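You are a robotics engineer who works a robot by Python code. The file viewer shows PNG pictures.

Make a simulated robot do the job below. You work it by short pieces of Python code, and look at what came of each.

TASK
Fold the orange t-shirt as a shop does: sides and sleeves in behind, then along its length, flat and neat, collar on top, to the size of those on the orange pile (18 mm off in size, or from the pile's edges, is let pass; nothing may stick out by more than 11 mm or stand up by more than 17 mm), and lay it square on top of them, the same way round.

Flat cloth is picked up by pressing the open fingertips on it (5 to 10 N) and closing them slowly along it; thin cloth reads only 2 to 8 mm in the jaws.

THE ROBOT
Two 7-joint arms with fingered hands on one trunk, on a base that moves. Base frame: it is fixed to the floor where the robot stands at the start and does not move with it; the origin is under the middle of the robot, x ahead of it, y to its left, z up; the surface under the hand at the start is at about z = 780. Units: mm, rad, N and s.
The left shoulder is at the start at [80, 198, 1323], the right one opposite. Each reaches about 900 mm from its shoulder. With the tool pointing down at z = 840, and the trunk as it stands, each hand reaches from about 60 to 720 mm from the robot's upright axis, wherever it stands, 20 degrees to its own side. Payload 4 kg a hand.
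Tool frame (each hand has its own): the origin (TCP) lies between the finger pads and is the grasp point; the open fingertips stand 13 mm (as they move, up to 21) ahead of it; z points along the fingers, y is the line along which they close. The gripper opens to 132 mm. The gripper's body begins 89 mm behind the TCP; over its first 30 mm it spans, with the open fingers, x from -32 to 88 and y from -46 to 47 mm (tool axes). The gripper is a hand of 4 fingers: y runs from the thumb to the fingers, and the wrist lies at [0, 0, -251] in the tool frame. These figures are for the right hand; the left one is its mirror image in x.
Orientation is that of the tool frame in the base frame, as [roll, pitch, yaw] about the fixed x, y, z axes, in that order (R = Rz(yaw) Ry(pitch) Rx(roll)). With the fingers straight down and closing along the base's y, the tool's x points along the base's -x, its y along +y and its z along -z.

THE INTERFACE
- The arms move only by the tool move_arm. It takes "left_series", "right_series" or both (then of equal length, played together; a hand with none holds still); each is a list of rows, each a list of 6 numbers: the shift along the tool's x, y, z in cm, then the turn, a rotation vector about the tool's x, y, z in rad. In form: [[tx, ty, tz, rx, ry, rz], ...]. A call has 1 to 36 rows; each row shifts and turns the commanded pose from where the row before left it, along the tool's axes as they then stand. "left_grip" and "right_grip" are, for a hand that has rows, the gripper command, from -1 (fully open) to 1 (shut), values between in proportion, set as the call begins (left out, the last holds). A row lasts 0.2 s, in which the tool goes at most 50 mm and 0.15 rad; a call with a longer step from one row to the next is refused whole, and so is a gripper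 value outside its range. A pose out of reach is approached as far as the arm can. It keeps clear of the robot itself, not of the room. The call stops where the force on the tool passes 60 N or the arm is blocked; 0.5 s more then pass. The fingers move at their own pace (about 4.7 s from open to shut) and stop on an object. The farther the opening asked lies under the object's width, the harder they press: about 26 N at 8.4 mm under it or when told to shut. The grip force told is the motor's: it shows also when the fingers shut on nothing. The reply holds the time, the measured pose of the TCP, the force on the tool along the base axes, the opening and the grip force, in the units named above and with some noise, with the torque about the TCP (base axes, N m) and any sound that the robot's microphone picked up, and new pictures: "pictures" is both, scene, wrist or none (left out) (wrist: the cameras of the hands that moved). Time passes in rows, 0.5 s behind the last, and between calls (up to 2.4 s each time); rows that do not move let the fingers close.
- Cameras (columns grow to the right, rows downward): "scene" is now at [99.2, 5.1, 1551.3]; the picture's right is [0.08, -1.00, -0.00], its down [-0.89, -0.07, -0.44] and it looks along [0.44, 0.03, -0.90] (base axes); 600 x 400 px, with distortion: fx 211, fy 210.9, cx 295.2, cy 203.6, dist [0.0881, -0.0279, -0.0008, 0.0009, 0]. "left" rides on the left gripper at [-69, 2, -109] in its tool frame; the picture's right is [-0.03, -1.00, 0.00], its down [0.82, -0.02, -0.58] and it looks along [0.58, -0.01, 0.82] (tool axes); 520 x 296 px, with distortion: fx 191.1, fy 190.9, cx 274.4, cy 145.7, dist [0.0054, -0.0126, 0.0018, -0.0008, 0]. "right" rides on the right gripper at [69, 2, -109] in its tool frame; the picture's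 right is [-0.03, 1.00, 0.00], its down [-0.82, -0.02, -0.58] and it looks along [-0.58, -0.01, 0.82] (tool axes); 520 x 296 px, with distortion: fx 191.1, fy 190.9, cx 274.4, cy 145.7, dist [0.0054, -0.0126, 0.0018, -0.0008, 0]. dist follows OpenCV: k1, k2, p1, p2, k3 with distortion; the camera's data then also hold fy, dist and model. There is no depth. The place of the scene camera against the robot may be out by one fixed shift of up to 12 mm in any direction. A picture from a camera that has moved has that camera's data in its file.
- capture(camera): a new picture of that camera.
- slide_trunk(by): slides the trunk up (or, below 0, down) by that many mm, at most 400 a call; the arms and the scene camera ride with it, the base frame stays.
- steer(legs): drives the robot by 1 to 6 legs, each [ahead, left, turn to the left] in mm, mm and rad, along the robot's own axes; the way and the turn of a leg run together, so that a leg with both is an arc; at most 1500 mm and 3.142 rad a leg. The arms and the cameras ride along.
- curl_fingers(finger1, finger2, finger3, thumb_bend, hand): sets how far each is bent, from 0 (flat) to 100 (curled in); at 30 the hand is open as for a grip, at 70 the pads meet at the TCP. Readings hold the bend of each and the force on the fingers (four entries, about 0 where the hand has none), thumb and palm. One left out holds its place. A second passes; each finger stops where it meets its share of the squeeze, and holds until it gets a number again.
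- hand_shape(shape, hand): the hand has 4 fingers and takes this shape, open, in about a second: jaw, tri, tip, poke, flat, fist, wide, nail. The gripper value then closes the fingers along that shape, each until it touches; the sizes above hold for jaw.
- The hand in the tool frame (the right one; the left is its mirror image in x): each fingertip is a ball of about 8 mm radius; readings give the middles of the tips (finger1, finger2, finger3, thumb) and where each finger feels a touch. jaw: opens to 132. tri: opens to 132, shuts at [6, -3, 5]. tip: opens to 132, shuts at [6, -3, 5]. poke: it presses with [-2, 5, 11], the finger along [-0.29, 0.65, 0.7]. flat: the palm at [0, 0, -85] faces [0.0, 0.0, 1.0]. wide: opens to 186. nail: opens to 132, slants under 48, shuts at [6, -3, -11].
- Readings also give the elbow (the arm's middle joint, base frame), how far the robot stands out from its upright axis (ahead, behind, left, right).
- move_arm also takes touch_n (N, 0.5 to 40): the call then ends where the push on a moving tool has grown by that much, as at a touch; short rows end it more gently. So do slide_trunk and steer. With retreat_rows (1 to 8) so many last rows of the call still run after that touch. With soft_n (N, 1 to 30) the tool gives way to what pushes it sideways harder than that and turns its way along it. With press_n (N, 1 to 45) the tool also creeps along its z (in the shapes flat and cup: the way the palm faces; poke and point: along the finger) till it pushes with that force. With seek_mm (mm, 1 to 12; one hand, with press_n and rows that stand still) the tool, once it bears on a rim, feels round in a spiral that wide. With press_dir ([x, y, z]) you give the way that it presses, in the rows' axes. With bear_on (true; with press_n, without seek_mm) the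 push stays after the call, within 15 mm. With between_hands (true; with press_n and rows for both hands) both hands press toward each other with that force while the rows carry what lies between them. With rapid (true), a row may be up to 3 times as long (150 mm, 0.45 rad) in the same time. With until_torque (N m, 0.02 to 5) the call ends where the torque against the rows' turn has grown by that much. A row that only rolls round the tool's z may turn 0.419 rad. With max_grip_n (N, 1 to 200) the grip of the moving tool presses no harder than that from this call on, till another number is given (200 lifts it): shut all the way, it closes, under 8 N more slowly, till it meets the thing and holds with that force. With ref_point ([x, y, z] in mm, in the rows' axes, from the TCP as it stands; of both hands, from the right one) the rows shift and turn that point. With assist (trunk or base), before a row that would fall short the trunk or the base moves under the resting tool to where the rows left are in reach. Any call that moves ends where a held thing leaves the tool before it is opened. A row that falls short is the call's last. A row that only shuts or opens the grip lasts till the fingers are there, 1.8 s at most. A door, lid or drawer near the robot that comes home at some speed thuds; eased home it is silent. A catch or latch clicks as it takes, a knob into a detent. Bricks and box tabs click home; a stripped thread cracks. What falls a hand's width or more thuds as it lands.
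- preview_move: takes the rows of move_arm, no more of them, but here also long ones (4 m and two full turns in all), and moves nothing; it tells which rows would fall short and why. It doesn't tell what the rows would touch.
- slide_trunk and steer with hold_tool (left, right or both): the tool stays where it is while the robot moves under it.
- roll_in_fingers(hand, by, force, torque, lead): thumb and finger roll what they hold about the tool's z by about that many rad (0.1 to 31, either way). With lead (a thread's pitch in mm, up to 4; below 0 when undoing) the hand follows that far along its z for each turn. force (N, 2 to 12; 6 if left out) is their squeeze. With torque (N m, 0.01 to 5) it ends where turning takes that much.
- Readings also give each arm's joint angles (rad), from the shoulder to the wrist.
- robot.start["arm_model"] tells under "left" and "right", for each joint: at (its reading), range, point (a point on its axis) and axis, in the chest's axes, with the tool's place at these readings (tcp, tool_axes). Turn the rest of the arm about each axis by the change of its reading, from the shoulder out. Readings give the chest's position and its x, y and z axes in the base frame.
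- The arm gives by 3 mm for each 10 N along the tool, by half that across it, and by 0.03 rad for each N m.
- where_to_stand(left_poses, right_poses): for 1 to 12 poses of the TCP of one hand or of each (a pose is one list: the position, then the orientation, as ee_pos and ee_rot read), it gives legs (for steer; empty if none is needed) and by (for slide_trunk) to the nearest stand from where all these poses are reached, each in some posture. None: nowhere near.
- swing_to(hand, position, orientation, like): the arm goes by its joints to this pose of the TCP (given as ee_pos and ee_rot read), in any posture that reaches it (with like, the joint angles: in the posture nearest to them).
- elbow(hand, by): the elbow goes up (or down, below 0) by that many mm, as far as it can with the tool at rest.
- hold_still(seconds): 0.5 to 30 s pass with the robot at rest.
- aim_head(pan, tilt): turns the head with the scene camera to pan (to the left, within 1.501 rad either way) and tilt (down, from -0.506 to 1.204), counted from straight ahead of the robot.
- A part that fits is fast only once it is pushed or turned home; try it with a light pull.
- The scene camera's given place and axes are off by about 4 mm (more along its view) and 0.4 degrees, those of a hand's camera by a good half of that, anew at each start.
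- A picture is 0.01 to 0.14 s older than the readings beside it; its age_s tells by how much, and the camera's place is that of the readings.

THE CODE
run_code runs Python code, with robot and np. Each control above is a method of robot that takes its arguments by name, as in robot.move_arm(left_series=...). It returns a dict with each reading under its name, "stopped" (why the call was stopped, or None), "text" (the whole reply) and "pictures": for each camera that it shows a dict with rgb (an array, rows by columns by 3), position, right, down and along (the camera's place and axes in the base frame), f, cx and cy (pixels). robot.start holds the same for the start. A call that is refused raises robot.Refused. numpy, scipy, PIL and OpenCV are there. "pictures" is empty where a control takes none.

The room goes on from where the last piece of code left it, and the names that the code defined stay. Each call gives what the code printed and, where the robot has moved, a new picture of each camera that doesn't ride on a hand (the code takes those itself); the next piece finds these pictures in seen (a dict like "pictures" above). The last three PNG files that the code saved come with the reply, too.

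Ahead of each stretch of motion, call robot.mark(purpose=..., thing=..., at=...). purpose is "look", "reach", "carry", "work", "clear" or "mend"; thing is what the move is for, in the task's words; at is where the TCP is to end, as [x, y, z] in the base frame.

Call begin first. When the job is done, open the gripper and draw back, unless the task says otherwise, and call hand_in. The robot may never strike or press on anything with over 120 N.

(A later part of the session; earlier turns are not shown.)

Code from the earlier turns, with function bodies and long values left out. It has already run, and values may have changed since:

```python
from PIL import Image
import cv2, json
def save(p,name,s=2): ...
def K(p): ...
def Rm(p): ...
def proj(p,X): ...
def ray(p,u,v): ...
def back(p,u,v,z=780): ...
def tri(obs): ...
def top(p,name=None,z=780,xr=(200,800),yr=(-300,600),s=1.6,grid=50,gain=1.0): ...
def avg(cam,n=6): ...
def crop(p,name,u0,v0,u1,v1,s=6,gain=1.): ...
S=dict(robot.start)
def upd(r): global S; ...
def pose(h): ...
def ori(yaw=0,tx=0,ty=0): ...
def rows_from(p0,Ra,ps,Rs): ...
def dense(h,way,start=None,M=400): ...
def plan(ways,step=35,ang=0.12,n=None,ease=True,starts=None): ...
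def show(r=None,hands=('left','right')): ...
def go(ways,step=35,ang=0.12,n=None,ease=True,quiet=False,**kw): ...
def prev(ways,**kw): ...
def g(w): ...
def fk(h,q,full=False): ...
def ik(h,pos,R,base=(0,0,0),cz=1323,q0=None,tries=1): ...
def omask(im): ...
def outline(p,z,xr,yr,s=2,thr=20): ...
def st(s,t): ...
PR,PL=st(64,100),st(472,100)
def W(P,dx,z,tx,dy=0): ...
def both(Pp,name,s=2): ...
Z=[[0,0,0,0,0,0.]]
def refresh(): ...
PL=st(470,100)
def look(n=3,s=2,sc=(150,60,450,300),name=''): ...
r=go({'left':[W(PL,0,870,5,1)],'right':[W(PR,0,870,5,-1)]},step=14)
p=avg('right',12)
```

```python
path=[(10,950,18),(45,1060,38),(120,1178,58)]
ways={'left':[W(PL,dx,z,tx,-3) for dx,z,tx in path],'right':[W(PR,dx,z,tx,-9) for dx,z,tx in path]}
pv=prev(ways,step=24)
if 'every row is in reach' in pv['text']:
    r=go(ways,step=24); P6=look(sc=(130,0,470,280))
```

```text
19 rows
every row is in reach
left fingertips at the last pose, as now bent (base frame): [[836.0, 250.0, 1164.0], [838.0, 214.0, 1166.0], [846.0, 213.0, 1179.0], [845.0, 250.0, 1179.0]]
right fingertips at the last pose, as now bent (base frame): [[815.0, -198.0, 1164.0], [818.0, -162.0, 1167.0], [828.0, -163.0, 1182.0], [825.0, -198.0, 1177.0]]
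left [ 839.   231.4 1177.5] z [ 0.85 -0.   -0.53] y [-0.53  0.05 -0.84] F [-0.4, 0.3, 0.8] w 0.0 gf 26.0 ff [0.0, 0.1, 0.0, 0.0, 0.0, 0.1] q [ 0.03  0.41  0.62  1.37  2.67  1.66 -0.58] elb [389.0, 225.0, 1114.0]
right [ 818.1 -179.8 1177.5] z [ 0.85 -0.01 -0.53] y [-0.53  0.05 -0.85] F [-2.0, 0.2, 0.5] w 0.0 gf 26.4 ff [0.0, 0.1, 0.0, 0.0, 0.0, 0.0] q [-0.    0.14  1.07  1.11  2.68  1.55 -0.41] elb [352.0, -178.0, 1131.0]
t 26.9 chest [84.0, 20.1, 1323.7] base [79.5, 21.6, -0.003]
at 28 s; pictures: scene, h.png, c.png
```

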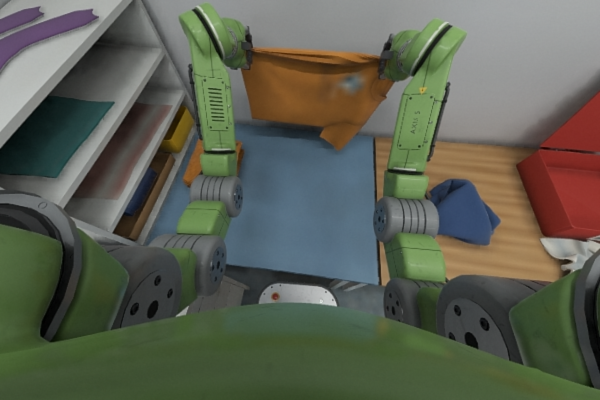

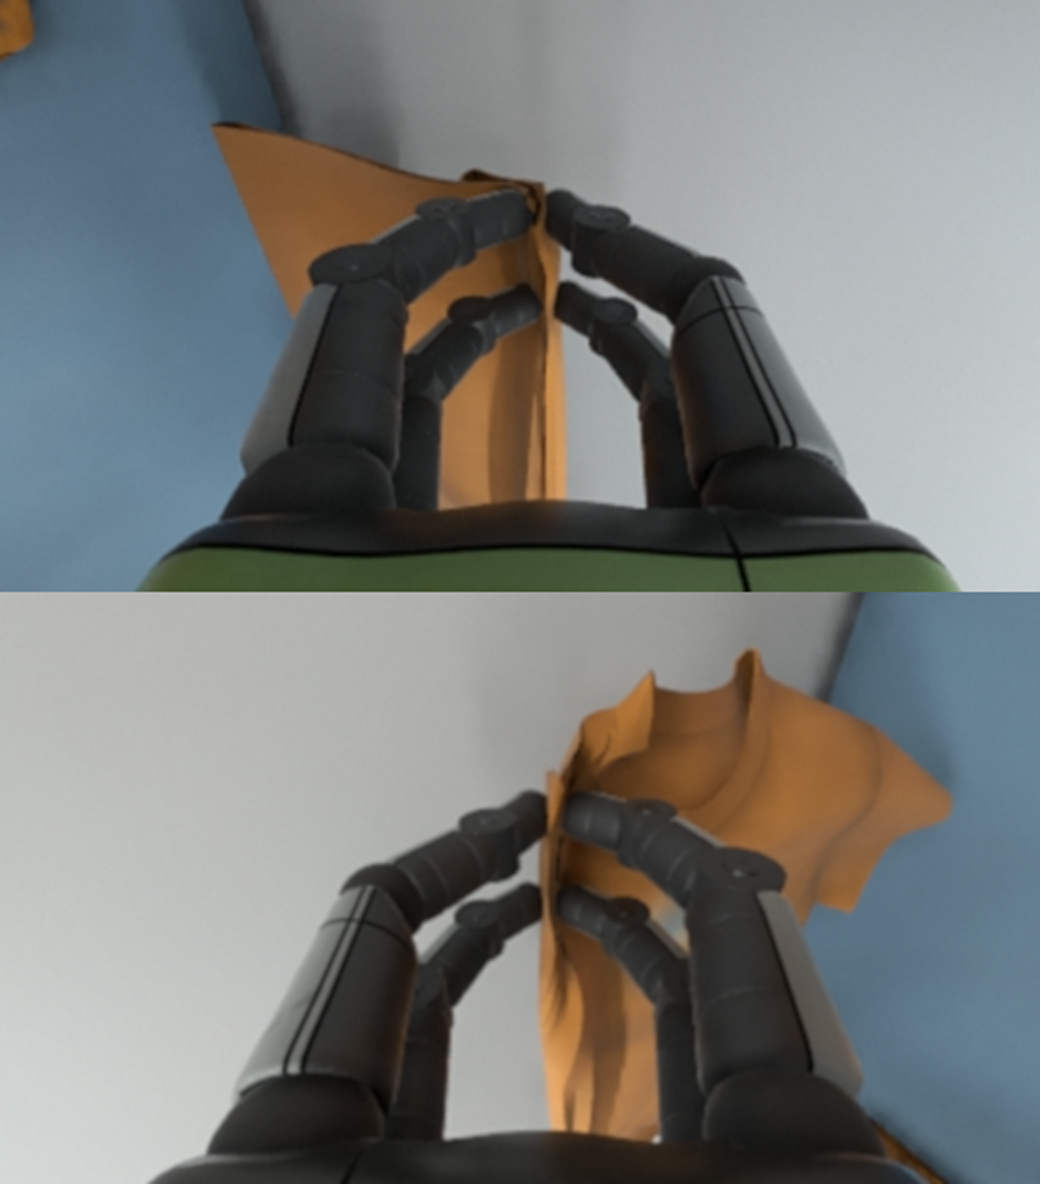

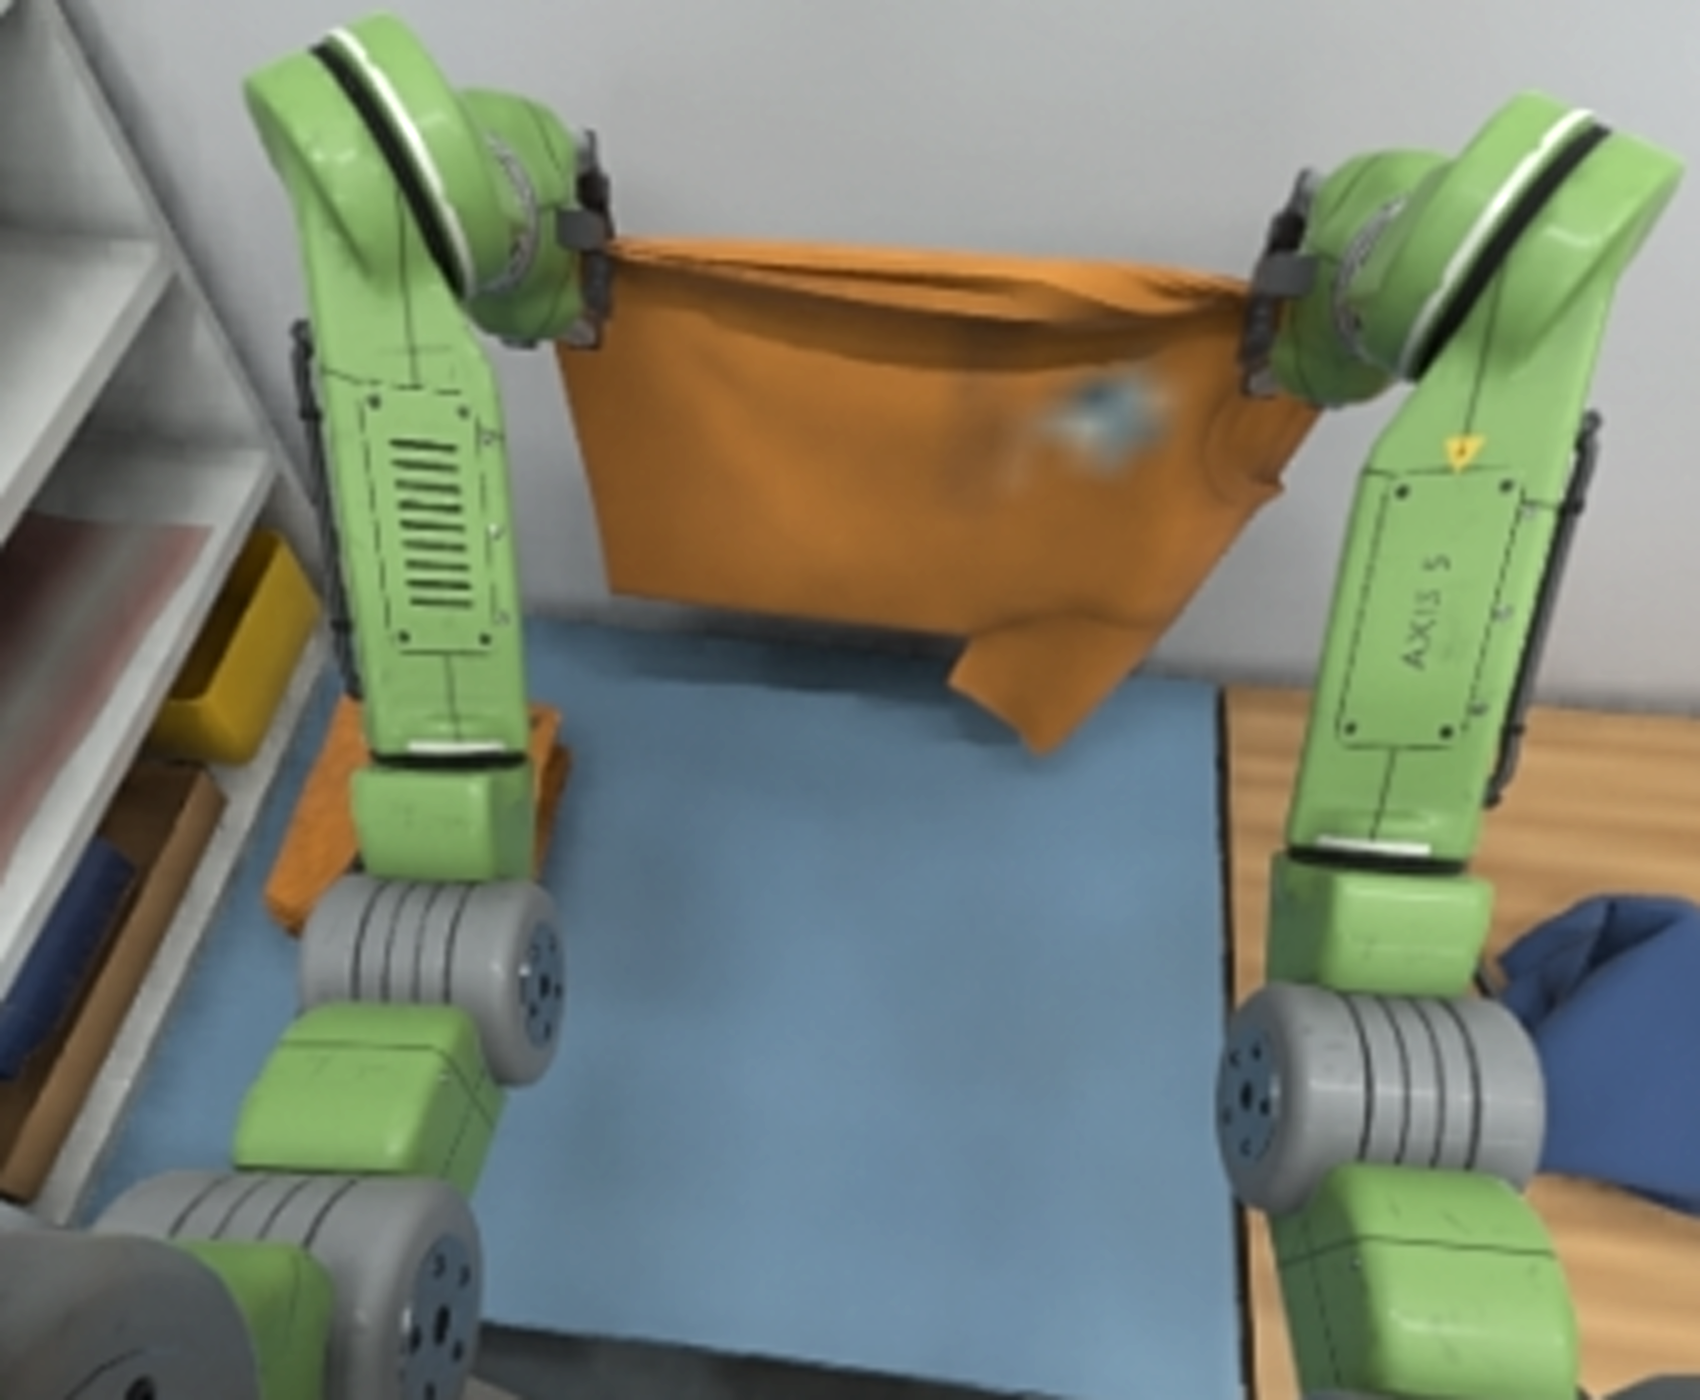

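```python
print(tri([(P6['scene'],338.1,150.9),(P6['right'],475.7,103.8)]))
print(tri([(P6['scene'],251.9,117.9),(P6['left'],106.3,62.3)]))
print(back(P6['right'],475.7,103.8,782))
path=[(70,1150,56),(-60,1040,48),(-200,915,38),(-285,840,32),(-335,810,28)]
ways={'left':[W(PL,dx,z,tx,-1) for dx,z,tx in path],'right':[W(PR,dx,z,tx,-9) for dx,z,tx in path]}
pv=prev(ways,step=24)
for h in ways:
    q=np.array(S[h+'_joint angles'])
    for p,R in ways[h]:
        e,q=ik(h,p,R,base=(84,20,0),q0=q); pts=fk(h,q,True)[2]; print(h,p.round(),round(e,1),q.round(2),[(x+[84,20,1323]).round() for x in pts[2:6]])
```

```text
(array([ 799.30986619, -114.48969694,  831.01248607]), [array([0.2, 0.2]), array([-1.1,  0.6])])
(array([850.20774614, 251.76871942, 932.77665405]), [array([-0.9,  0.6]), array([3.9, 2.6])])
[807.61534334 -99.36008448 782.        ]
32 rows
left hand would fall short: row 23, 24, 25, 26, 27, 28, 29, 30, 31 (row 23: the arm would meet the robot's body; short by 22.0 mm and 0.017 rad; no clear posture reaches the last pose from here; it does with the base 100.0 mm ahead and 0.0 to the left; it does with the tool turned by [0.175, 0.175, 0.087] rad about the base axes; with assist the robot looks for a place from which the rows are in reach)
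left fingertips at the last pose, as now bent (base frame): [[376.0, 270.0, 799.0], [379.0, 234.0, 800.0], [394.0, 233.0, 806.0], [392.0, 270.0, 805.0]]
right fingertips at the last pose, as now bent (base frame): [[354.0, -176.0, 801.0], [359.0, -140.0, 803.0], [375.0, -141.0, 810.0], [370.0, -177.0, 807.0]]
left [ 789.  235. 1150.] 0.0 [ 0.04  0.22  0.68  1.53  2.64  1.75 -0.61] [array([ 200.,  219., 1159.]), array([ 354.,  226., 1083.]), array([ 445.,  229., 1134.]), array([ 580.,  235., 1291.])]
left [ 659.  241. 1040.] 0.0 [ 0.08 -0.23  0.67  1.9   2.63  1.81 -0.67] [array([ 124.,  215., 1160.]), array([ 228.,  223., 1023.]), array([ 323.,  230., 1064.]), array([ 472.,  241., 1208.])]
left [519. 248. 915.] 0.0 [ 0.15 -0.64  0.49  2.15  2.76  1.61 -0.67] [array([  64.,  203., 1188.]), array([  76.,  204., 1017.]), array([ 179.,  220., 1025.]), array([ 364.,  248., 1113.])]
left [434. 253. 840.] 2.1 [ 0.23 -0.5  -0.2   2.49  2.83  1.48 -0.71] [array([  84.,  199., 1176.]), array([   5.,  181., 1025.]), array([ 105.,  204., 1010.]), array([ 303.,  250., 1054.])]
left [384. 255. 810.] 7.1 [ 0.26 -0.61 -0.21  2.48  2.83  1.42 -0.72] [array([  70.,  193., 1185.]), array([ -25.,  168., 1045.]), array([  72.,  194., 1017.]), array([ 272.,  246., 1035.])]
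right [ 768. -178. 1150.] 0.0 [ 0.   -0.07  1.14  1.27  2.66  1.62 -0.44] [array([ 151., -177., 1156.]), array([ 315., -178., 1106.]), array([ 410., -178., 1147.]), array([ 560., -178., 1291.])]
right [ 639. -172. 1040.] 0.0 [-0.02 -0.58  1.09  1.69  2.63  1.64 -0.43] [array([  72., -179., 1182.]), array([ 186., -177., 1054.]), array([ 286., -175., 1084.]), array([ 452., -172., 1208.])]
right [ 499. -165.  915.] 0.0 [-0.07 -0.97  0.86  1.98  2.69  1.43 -0.29] [array([  25., -187., 1228.]), array([  43., -186., 1058.]), array([ 146., -179., 1052.]), array([ 344., -165., 1113.])]
right [ 414. -161.  840.] 0.0 [-0.14 -1.12  0.7   2.02  2.72  1.22 -0.13] [array([  14., -198., 1250.]), array([ -22., -203., 1082.]), array([  75., -190., 1048.]), array([ 281., -161., 1053.])]
right [ 364. -159.  810.] 0.0 [-0.22 -1.12  0.52  2.09  2.69  1.2  -0.02] [array([  16., -211., 1250.]), array([ -48., -226., 1091.]), array([  44., -205., 1048.]), array([ 246., -159., 1032.])]
at 28 s; pictures: scene
```

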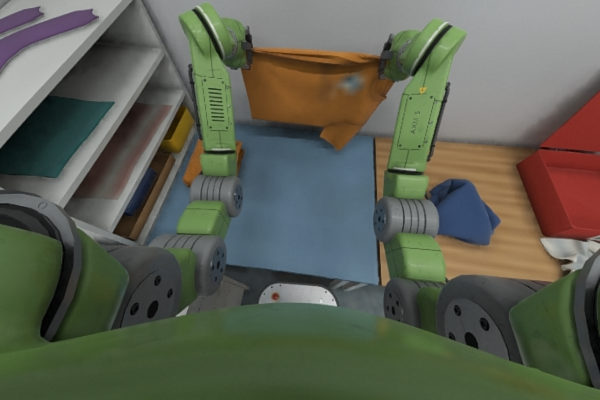

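```python
for tl in ([52,40,26,20,18],[50,35,18,12,10],[50,32,12,3,0]):
    path=[(75,1140),(-50,1030),(-185,915),(-270,842),(-325,806)]
    ways={'left':[W(PL,dx,z,tx,-1) for (dx,z),tx in zip(path,tl)],'right':[W(PR,dx,z,tx,-9) for (dx,z),tx in zip(path,tl)]}
    pv=prev(ways,step=24)
```

```text
32 rows
left hand would fall short: row 27, 28, 29, 30, 31 (row 27: the arm would meet the robot's body; short by 18.0 mm and 0.017 rad; the last pose is in reach with the trunk moved by -150.0 mm; with assist the robot looks for a place from which the rows are in reach)
left fingertips at the last pose, as now bent (base frame): [[385.0, 270.0, 797.0], [387.0, 233.0, 797.0], [403.0, 233.0, 800.0], [401.0, 270.0, 800.0]]
right fingertips at the last pose, as now bent (base frame): [[363.0, -176.0, 798.0], [368.0, -140.0, 799.0], [384.0, -141.0, 803.0], [380.0, -177.0, 801.0]]
32 rows
left hand would fall short: row 30, 31 (row 30: the arm would meet the robot's body; short by 9.0 mm and 0.0 rad; the last pose is in reach with the trunk moved by -50.0 mm; with assist the robot looks for a place from which the rows are in reach)
left fingertips at the last pose, as now bent (base frame): [[384.0, 270.0, 798.0], [386.0, 234.0, 798.0], [402.0, 233.0, 799.0], [400.0, 270.0, 799.0]]
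right fingertips at the last pose, as now bent (base frame): [[362.0, -176.0, 800.0], [367.0, -140.0, 800.0], [384.0, -141.0, 802.0], [379.0, -177.0, 801.0]]
32 rows
every row is in reach
left fingertips at the last pose, as now bent (base frame): [[383.0, 270.0, 801.0], [385.0, 234.0, 800.0], [401.0, 233.0, 798.0], [399.0, 270.0, 799.0]]
right fingertips at the last pose, as now bent (base frame): [[361.0, -176.0, 802.0], [366.0, -140.0, 801.0], [383.0, -141.0, 800.0], [378.0, -177.0, 800.0]]
at 28 s; pictures: scene
```

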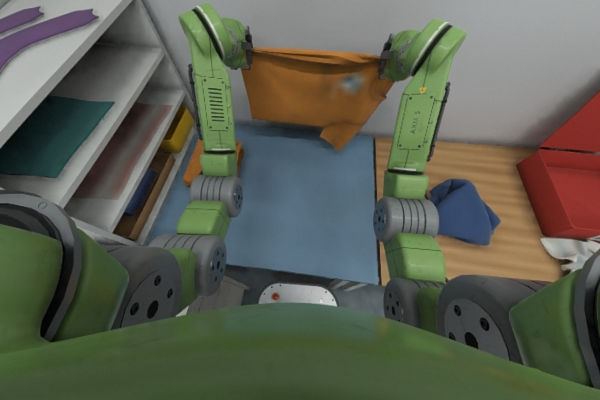

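```python
robot.mark(purpose='work',thing='drape the orange t-shirt face down with its first side folded in',at=[float(PL[0])-320,float(PL[1])+15,808])
r=upd(robot.slide_trunk(by=-120,hold_tool='both')); show(r)
for tl in ([54,44,32,27,25],[52,42,28,22,20]):
    path=[(75,1138),(-50,1030),(-185,915),(-268,843),(-322,808)]
    ways={'left':[W(PL,dx,z,tx,-1) for (dx,z),tx in zip(path,tl)],'right':[W(PR,dx,z,tx,-9) for (dx,z),tx in zip(path,tl)]}
    pv=prev(ways,step=24)
```

```text
left [ 838.8  231.7 1179. ] z [ 0.85 -0.   -0.53] y [-0.53  0.05 -0.84] F [0.8, -0.4, 0.0] w 0.0 gf 26.5 ff [0.0, 0.1, 0.0, 0.1, 0.1, 0.0] q [ 0.04  0.55  0.61  1.37  2.6   1.83 -0.65] elb [415.0, 226.0, 1087.0]
right [ 818.2 -180.2 1178.8] z [ 0.85 -0.01 -0.53] y [-0.53  0.05 -0.85] F [-2.0, -0.2, 1.1] w 0.0 gf 25.8 ff [0.0, 0.1, 0.1, 0.0, 0.0, 0.1] q [ 0.    0.26  1.11  1.06  2.62  1.7  -0.47] elb [374.0, -177.9, 1106.0]
t 32.6 chest [83.8, 20.1, 1266.1] base [79.5, 21.6, -0.003]
32 rows
left hand would fall short: row 26, 27, 28, 29, 30, 31 (row 26: the arm would meet the robot's body; short by 17.0 mm and 0.017 rad; no clear posture reaches the last pose from here; it does with the base 71.0 mm ahead and 71.0 to the left; it does with the tool turned by [-0.157, 0.192, -0.07] rad about the base axes; with assist the robot looks for a place from which the rows are in reach)
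left fingertips at the last pose, as now bent (base frame): [[388.0, 272.0, 798.0], [390.0, 236.0, 799.0], [406.0, 235.0, 803.0], [403.0, 272.0, 803.0]]
right fingertips at the last pose, as now bent (base frame): [[367.0, -176.0, 798.0], [371.0, -141.0, 799.0], [387.0, -141.0, 806.0], [383.0, -177.0, 804.0]]
32 rows
left hand would fall short: row 27, 28, 29, 30, 31 (row 27: the arm would meet the robot's body; short by 7.0 mm and 0.0 rad; the last pose is in reach with the trunk moved by -100.0 mm; with assist the robot looks for a place from which the rows are in reach)
left fingertips at the last pose, as now bent (base frame): [[387.0, 272.0, 800.0], [390.0, 236.0, 799.0], [405.0, 236.0, 803.0], [403.0, 273.0, 803.0]]
right fingertips at the last pose, as now bent (base frame): [[366.0, -176.0, 799.0], [371.0, -140.0, 800.0], [387.0, -141.0, 805.0], [383.0, -177.0, 803.0]]
at 33 s; pictures: scene
```

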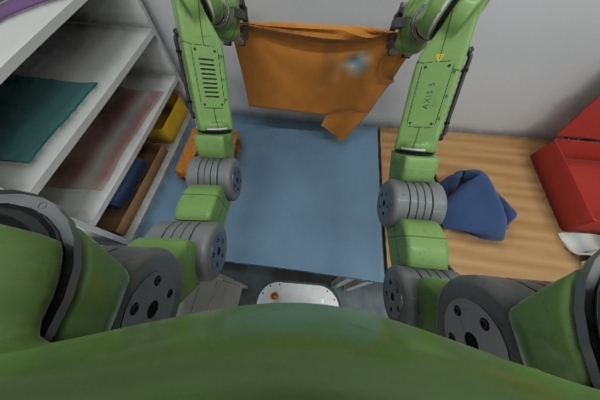

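```python
print(r['text'][:200], r['text'][-300:])
for tl in ([52,40,25,19,17],[52,40,24,16,14],[52,38,20,12,10]):
    path=[(75,1138),(-50,1030),(-185,915),(-265,845),(-316,812)]
    ways={'left':[W(PL,dx,z,tx,-2) for (dx,z),tx in zip(path,tl)],'right':[W(PR,dx,z,tx,-10) for (dx,z),tx in zip(path,tl)]}
    pv=prev(ways,step=22)
    if 'every row is in reach' in pv['text']:
        r=go(ways,step=22); P7=look(sc=(150,100,450,320)); print(tl); break
```

```text
t: 32.6
left_ee_pos: [838.8, 231.7, 1179.0]
left_ee_rot: [-2.135, 0.042, -1.602]
left_wrist_force: [0.8, -0.4, 0.0]
left_moment: [0.11, 0.08, -0.42]
left_grip_width: 0.0
left_finger_force: 26.5
left_s r as the arm can: row 1
trunk travel left (down, up): [-676.0, 164.0]
robot x, y, heading: [79.5, 21.6, -0.003]
stands out: [780.0, 280.0, 310.0, 290.0]
chest position: [83.8, 20.1, 1266.1]
chest axes: [[1.0, -0.002, -0.0033], [0.002, 1.0, -0.0001], [0.0033, 0.0, 1.0]]
head pan, tilt: [0.077, 1.112]
34 rows
left hand would fall short: row 31, 32, 33 (row 31: the arm would meet the robot's body; short by 11.0 mm and 0.0 rad; the last pose is in reach with the trunk moved by -50.0 mm; with assist the robot looks for a place from which the rows are in reach)
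left fingertips at the last pose, as now bent (base frame): [[393.0, 272.0, 804.0], [395.0, 235.0, 803.0], [411.0, 235.0, 806.0], [409.0, 272.0, 807.0]]
right fingertips at the last pose, as now bent (base frame): [[372.0, -178.0, 804.0], [377.0, -142.0, 804.0], [393.0, -143.0, 808.0], [388.0, -178.0, 807.0]]
34 rows
every row is in reach
left fingertips at the last pose, as now bent (base frame): [[393.0, 272.0, 804.0], [395.0, 235.0, 804.0], [411.0, 235.0, 806.0], [409.0, 272.0, 806.0]]
right fingertips at the last pose, as now bent (base frame): [[371.0, -178.0, 804.0], [376.0, -142.0, 804.0], [393.0, -143.0, 808.0], [388.0, -178.0, 806.0]]
STOPPED stopped in row 33 (right hand): the arm was blocked; the commanded pose is now the measured one
left [419.2 252.2 821.8] z [ 0.27 -0.   -0.96] y [-0.96  0.05 -0.27] F [0.6, -0.2, -0.2] w 0.0 gf 25.8 ff [0.0, 0.0, 0.0, 0.0, 0.0, 0.0] q [ 0.18 -0.72  0.59  2.13  2.44  2.16 -0.97] elb [64.0, 200.0, 969.0]
right [ 395.4 -160.2  820.6] z [ 0.25 -0.   -0.97] y [-0.97  0.05 -0.25] F [0.3, 2.1, -0.4] w 0.0 gf 26.1 ff [0.1, 0.0, 0.0, 0.1, 0.1, 0.1] q [-0.1  -1.07  0.96  1.96  2.48  1.95 -0.49] elb [30.0, -191.0, 1014.0]
t 40.2 chest [80.0, 20.1, 1266.0] base [79.5, 21.6, -0.003]
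[52, 40, 24, 16, 14]
at 40 s; hardest press of base, trunk or arm so far: 49 N; pictures: scene, h.png, c.png
```

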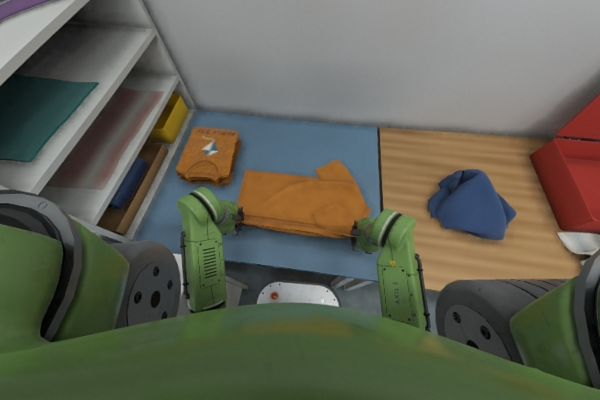

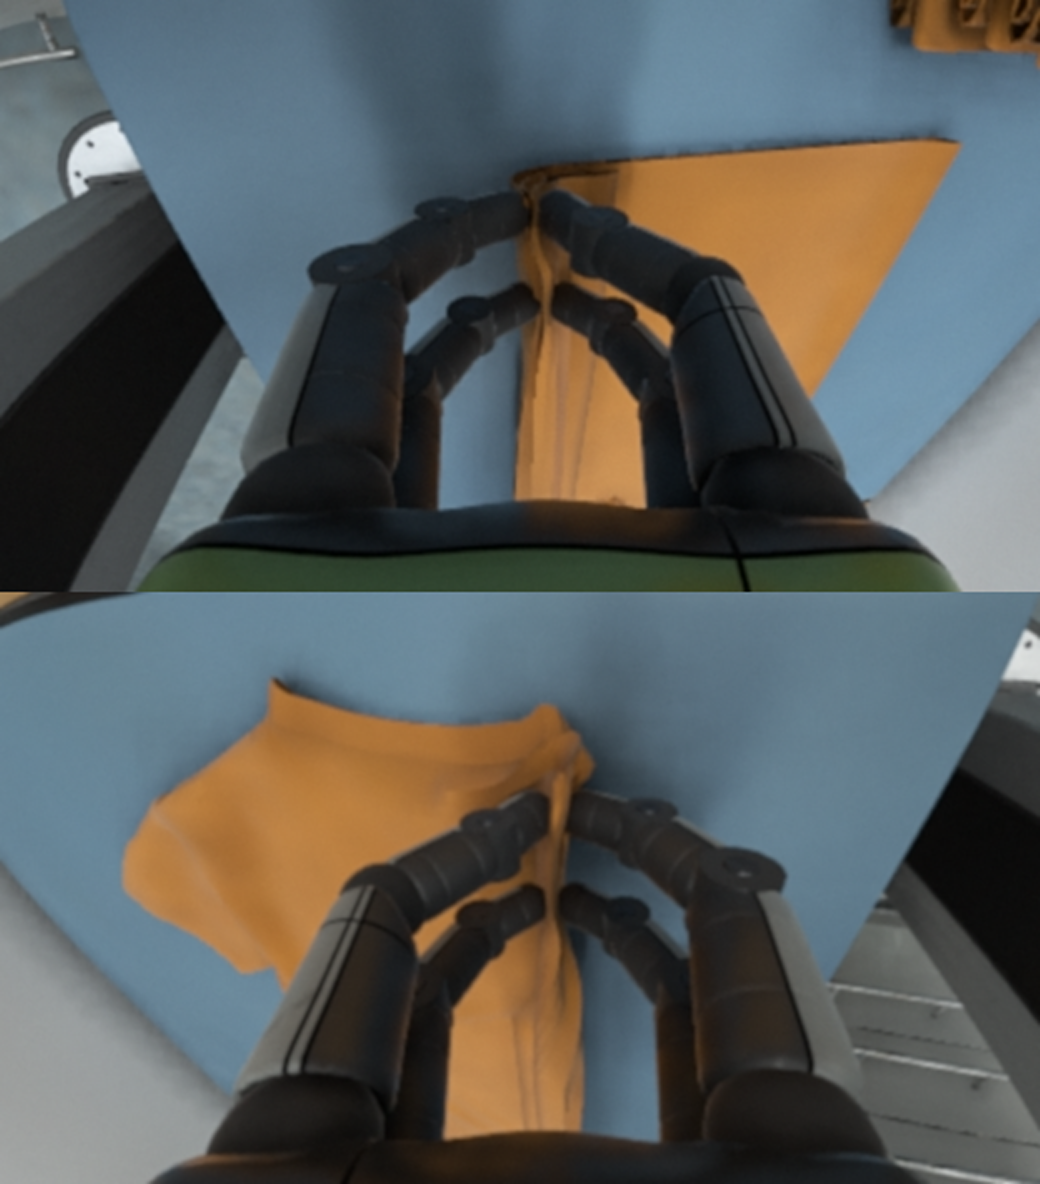

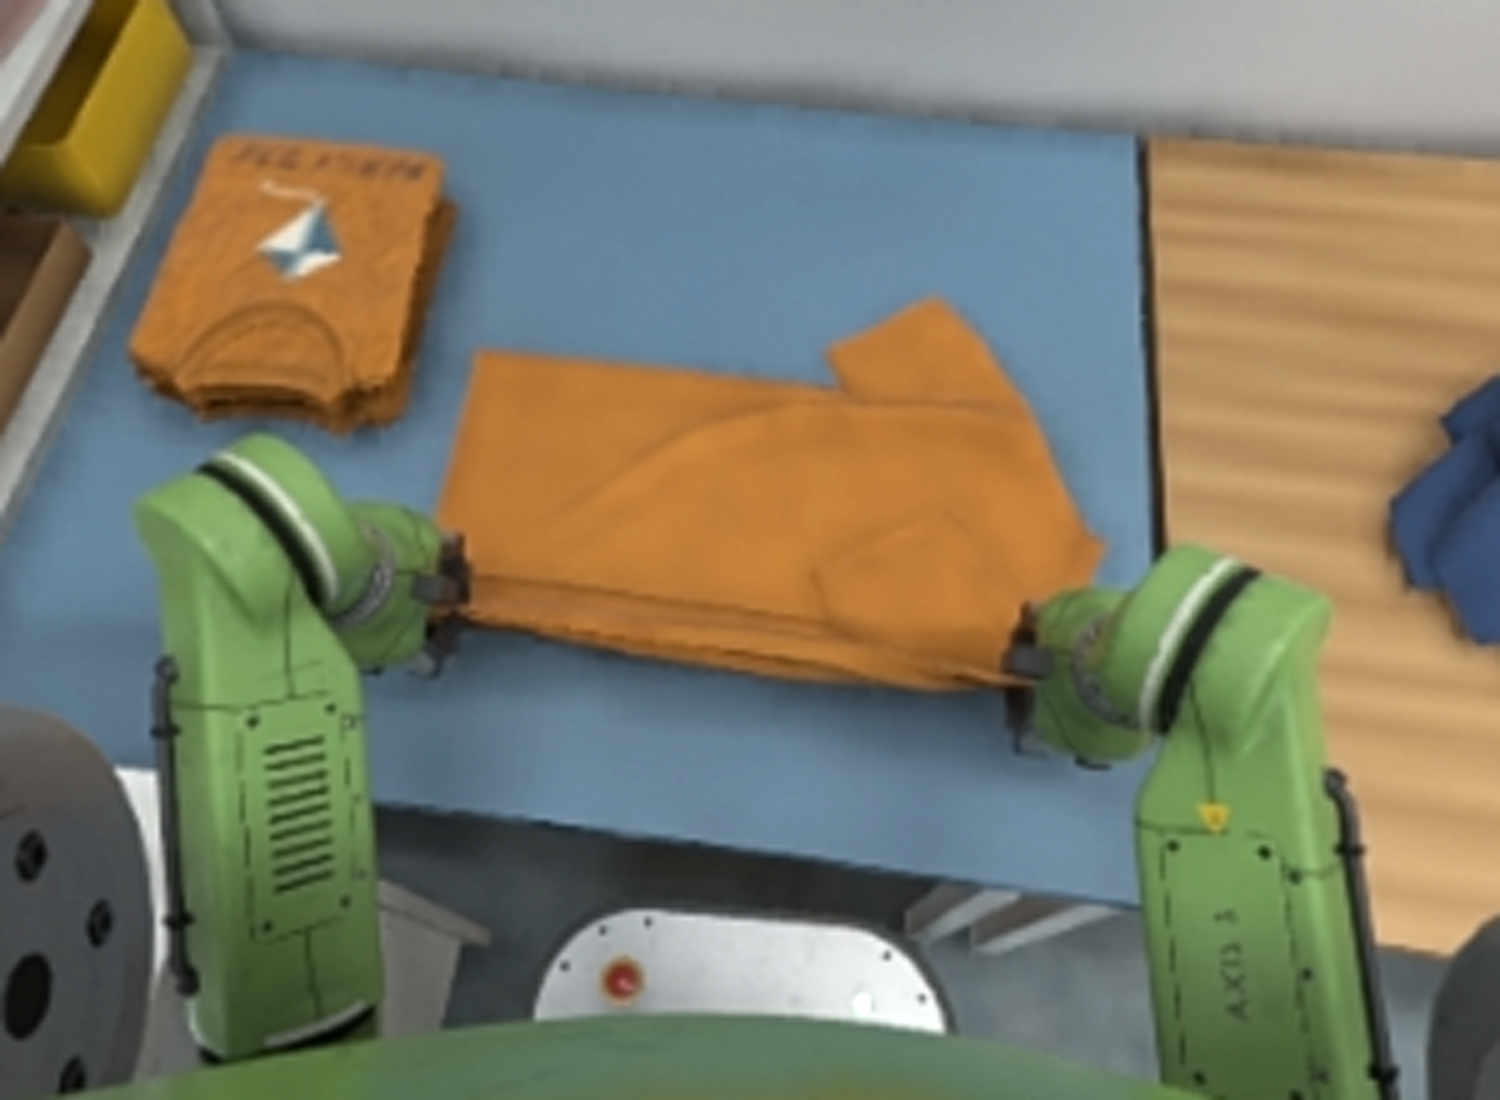

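```python
print(r['text'])
P7={c:avg(c,10) for c in ['scene','left','right']}
def enh(im,k=3.0,sig=25):
    f=im.astype(np.float32); L=f.mean(2); B=cv2.GaussianBlur(L,(0,0),sig)
    return np.clip(f*(1+(k-1)*np.clip((L-B)/(B+5),-.2,.2))[...,None],0,255).astype(np.uint8)
Image.fromarray(enh(top(P7['scene'],z=783,xr=(300,860),yr=(-280,540),s=1.9,gain=1.2))).save('ts.png')
a=top(P7['left'],z=783,xr=(330,800),yr=(0,330),s=2.2);b=top(P7['right'],z=783,xr=(330,800),yr=(-270,60),s=2.2)
Image.fromarray(enh(np.hstack([a,b]),2)).save('t.png')
```

```text
t: 40.2
left_ee_pos: [419.2, 252.2, 821.8]
left_ee_rot: [-2.871, 0.01, -1.62]
left_wrist_force: [0.6, -0.2, -0.2]
left_moment: [-0.1, 0.12, -0.32]
left_grip_width: 0.0
left_finger_force: 25.8
left_shape: jaw
left_bend: [67.0, 69.0, 70.0, 70.0]
left_finger forces: [0.0, 0.0, 0.0, 0.0, 0.0, 0.0]
left_fingertips: [[-17.9, 13.6, 5.3], [17.7, 10.1, 5.1], [17.4, -7.9, 6.2], [-18.2, -2.8, 5.0]]
left_joint angles: [0.185, -0.724, 0.593, 2.133, 2.442, 2.157, -0.967]
left_elbow: [64.0, 200.0, 969.0]
right_ee_pos: [395.4, -160.2, 820.6]
right_ee_rot: [-2.887, 0.011, -1.616]
right_wrist_force: [0.3, 2.1, -0.4]
right_moment: [0.06, -0.09, -0.1]
right_grip_width: 0.0
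right_finger_force: 26.1
right_shape: jaw
right_bend: [68.0, 69.0, 70.0, 70.0]
right_finger forces: [0.1, 0.0, 0.0, 0.1, 0.1, 0.1]
right_fingertips: [[18.4, 12.5, 5.2], [-18.1, 8.7, 6.0], [-18.6, -8.0, 6.6], [18.0, -4.4, 5.9]]
right_joint angles: [-0.105, -1.068, 0.958, 1.96, 2.48, 1.948, -0.489]
right_elbow: [30.0, -191.0, 1014.0]
left joints allow a turn about the tool's z of: [0.0, -4.014]
right joints allow a turn about the tool's z of: [3.665, -2.443]
the left upper arm leant on something, up to 50 N
trunk travel left (down, up): [-675.0, 165.0]
robot x, y, heading: [79.5, 21.6, -0.003]
stands out: [380.0, 280.0, 330.0, 280.0]
chest position: [80.0, 20.1, 1266.0]
chest axes: [[1.0, -0.002, -0.0003], [0.002, 1.0, 0.0], [0.0003, 0.0, 1.0]]
head pan, tilt: [0.077, 1.112]
hardest press of base, trunk or arm so far: 49 N
stops so far: 1
stopped in row 33 (right hand): the arm was blocked; the commanded pose is now the measured one
at 40 s; hardest press of base, trunk or arm so far: 49 N; pictures: ts.png, t.png
```

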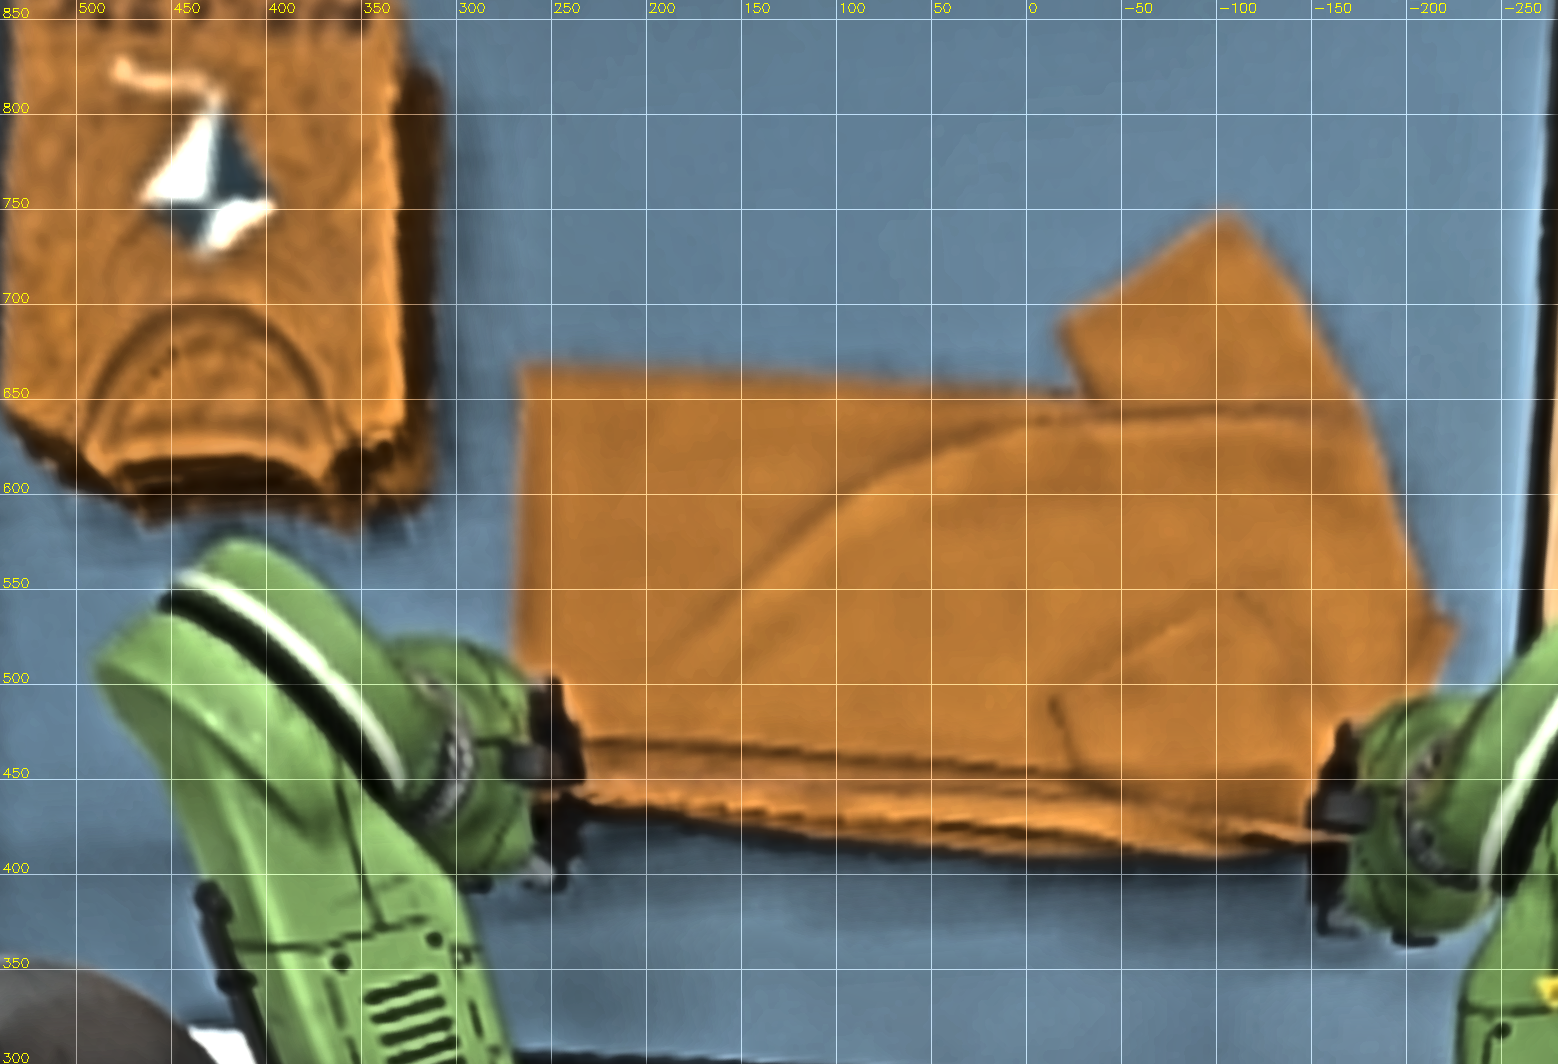

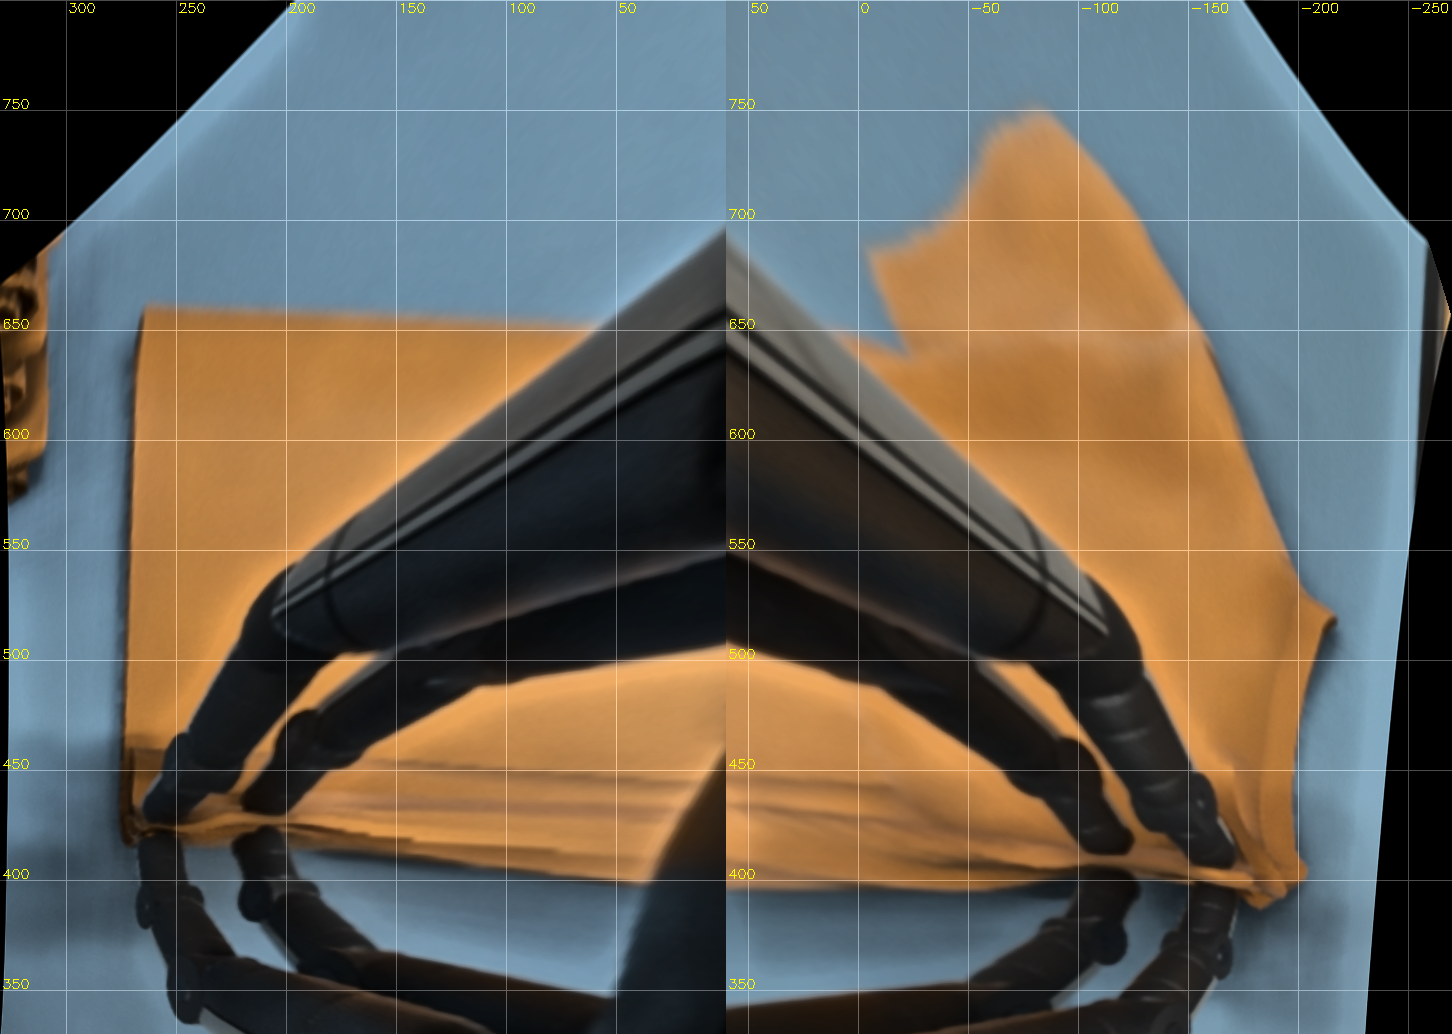

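```python
ways={'left':[W(PL,-322,803,6,-2)],'right':[W(PR,-322,803,6,-10)]}
print(ways['left'][0][0],ways['right'][0][0])
pv=prev(ways,step=8,ang=0.04)
if 'every row is in reach' in pv['text']:
    r=go(ways,step=8,ang=0.04); print([l for l in r['text'].split('\n') if 'leant' in l]); P8=look(sc=(150,100,450,320))
```

```text
[397.1984 253.3164 803.    ] [ 376.9124 -160.1868  803.    ]
7 rows
every row is in reach
left fingertips at the last pose, as now bent (base frame): [[384.0, 272.0, 795.0], [386.0, 236.0, 795.0], [403.0, 235.0, 796.0], [401.0, 272.0, 797.0]]
right fingertips at the last pose, as now bent (base frame): [[365.0, -178.0, 795.0], [370.0, -142.0, 795.0], [387.0, -143.0, 797.0], [381.0, -179.0, 796.0]]
STOPPED stopped in row 3 (left hand): the arm was blocked (upper arm on the robot's body); the commanded pose is now the measured one
left [418.  251.8 821. ] z [ 0.26 -0.01 -0.97] y [-0.96  0.05 -0.26] F [-0.4, -0.4, 0.3] w 0.0 gf 26.5 ff [0.0, 0.0, 0.0, 0.0, 0.0, 0.0] q [ 0.18 -0.72  0.6   2.13  2.43  2.18 -0.98] elb [66.1, 200.0, 969.0]
right [ 394.2 -159.4  819.7] z [ 0.25  0.   -0.97] y [-0.97  0.05 -0.25] F [1.5, 1.3, 0.3] w 0.0 gf 26.0 ff [0.0, 0.0, 0.0, 0.0, 0.0, 0.0] q [-0.11 -1.06  0.95  1.97  2.48  1.95 -0.49] elb [30.0, -191.0, 1013.0]
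t 41.1 chest [79.8, 20.1, 1265.4] base [79.5, 21.6, -0.003]
['the left upper arm leant on something, up to 56 N']
at 41 s; hardest press of base, trunk or arm so far: 51 N; pictures: scene, h.png, c.png
```

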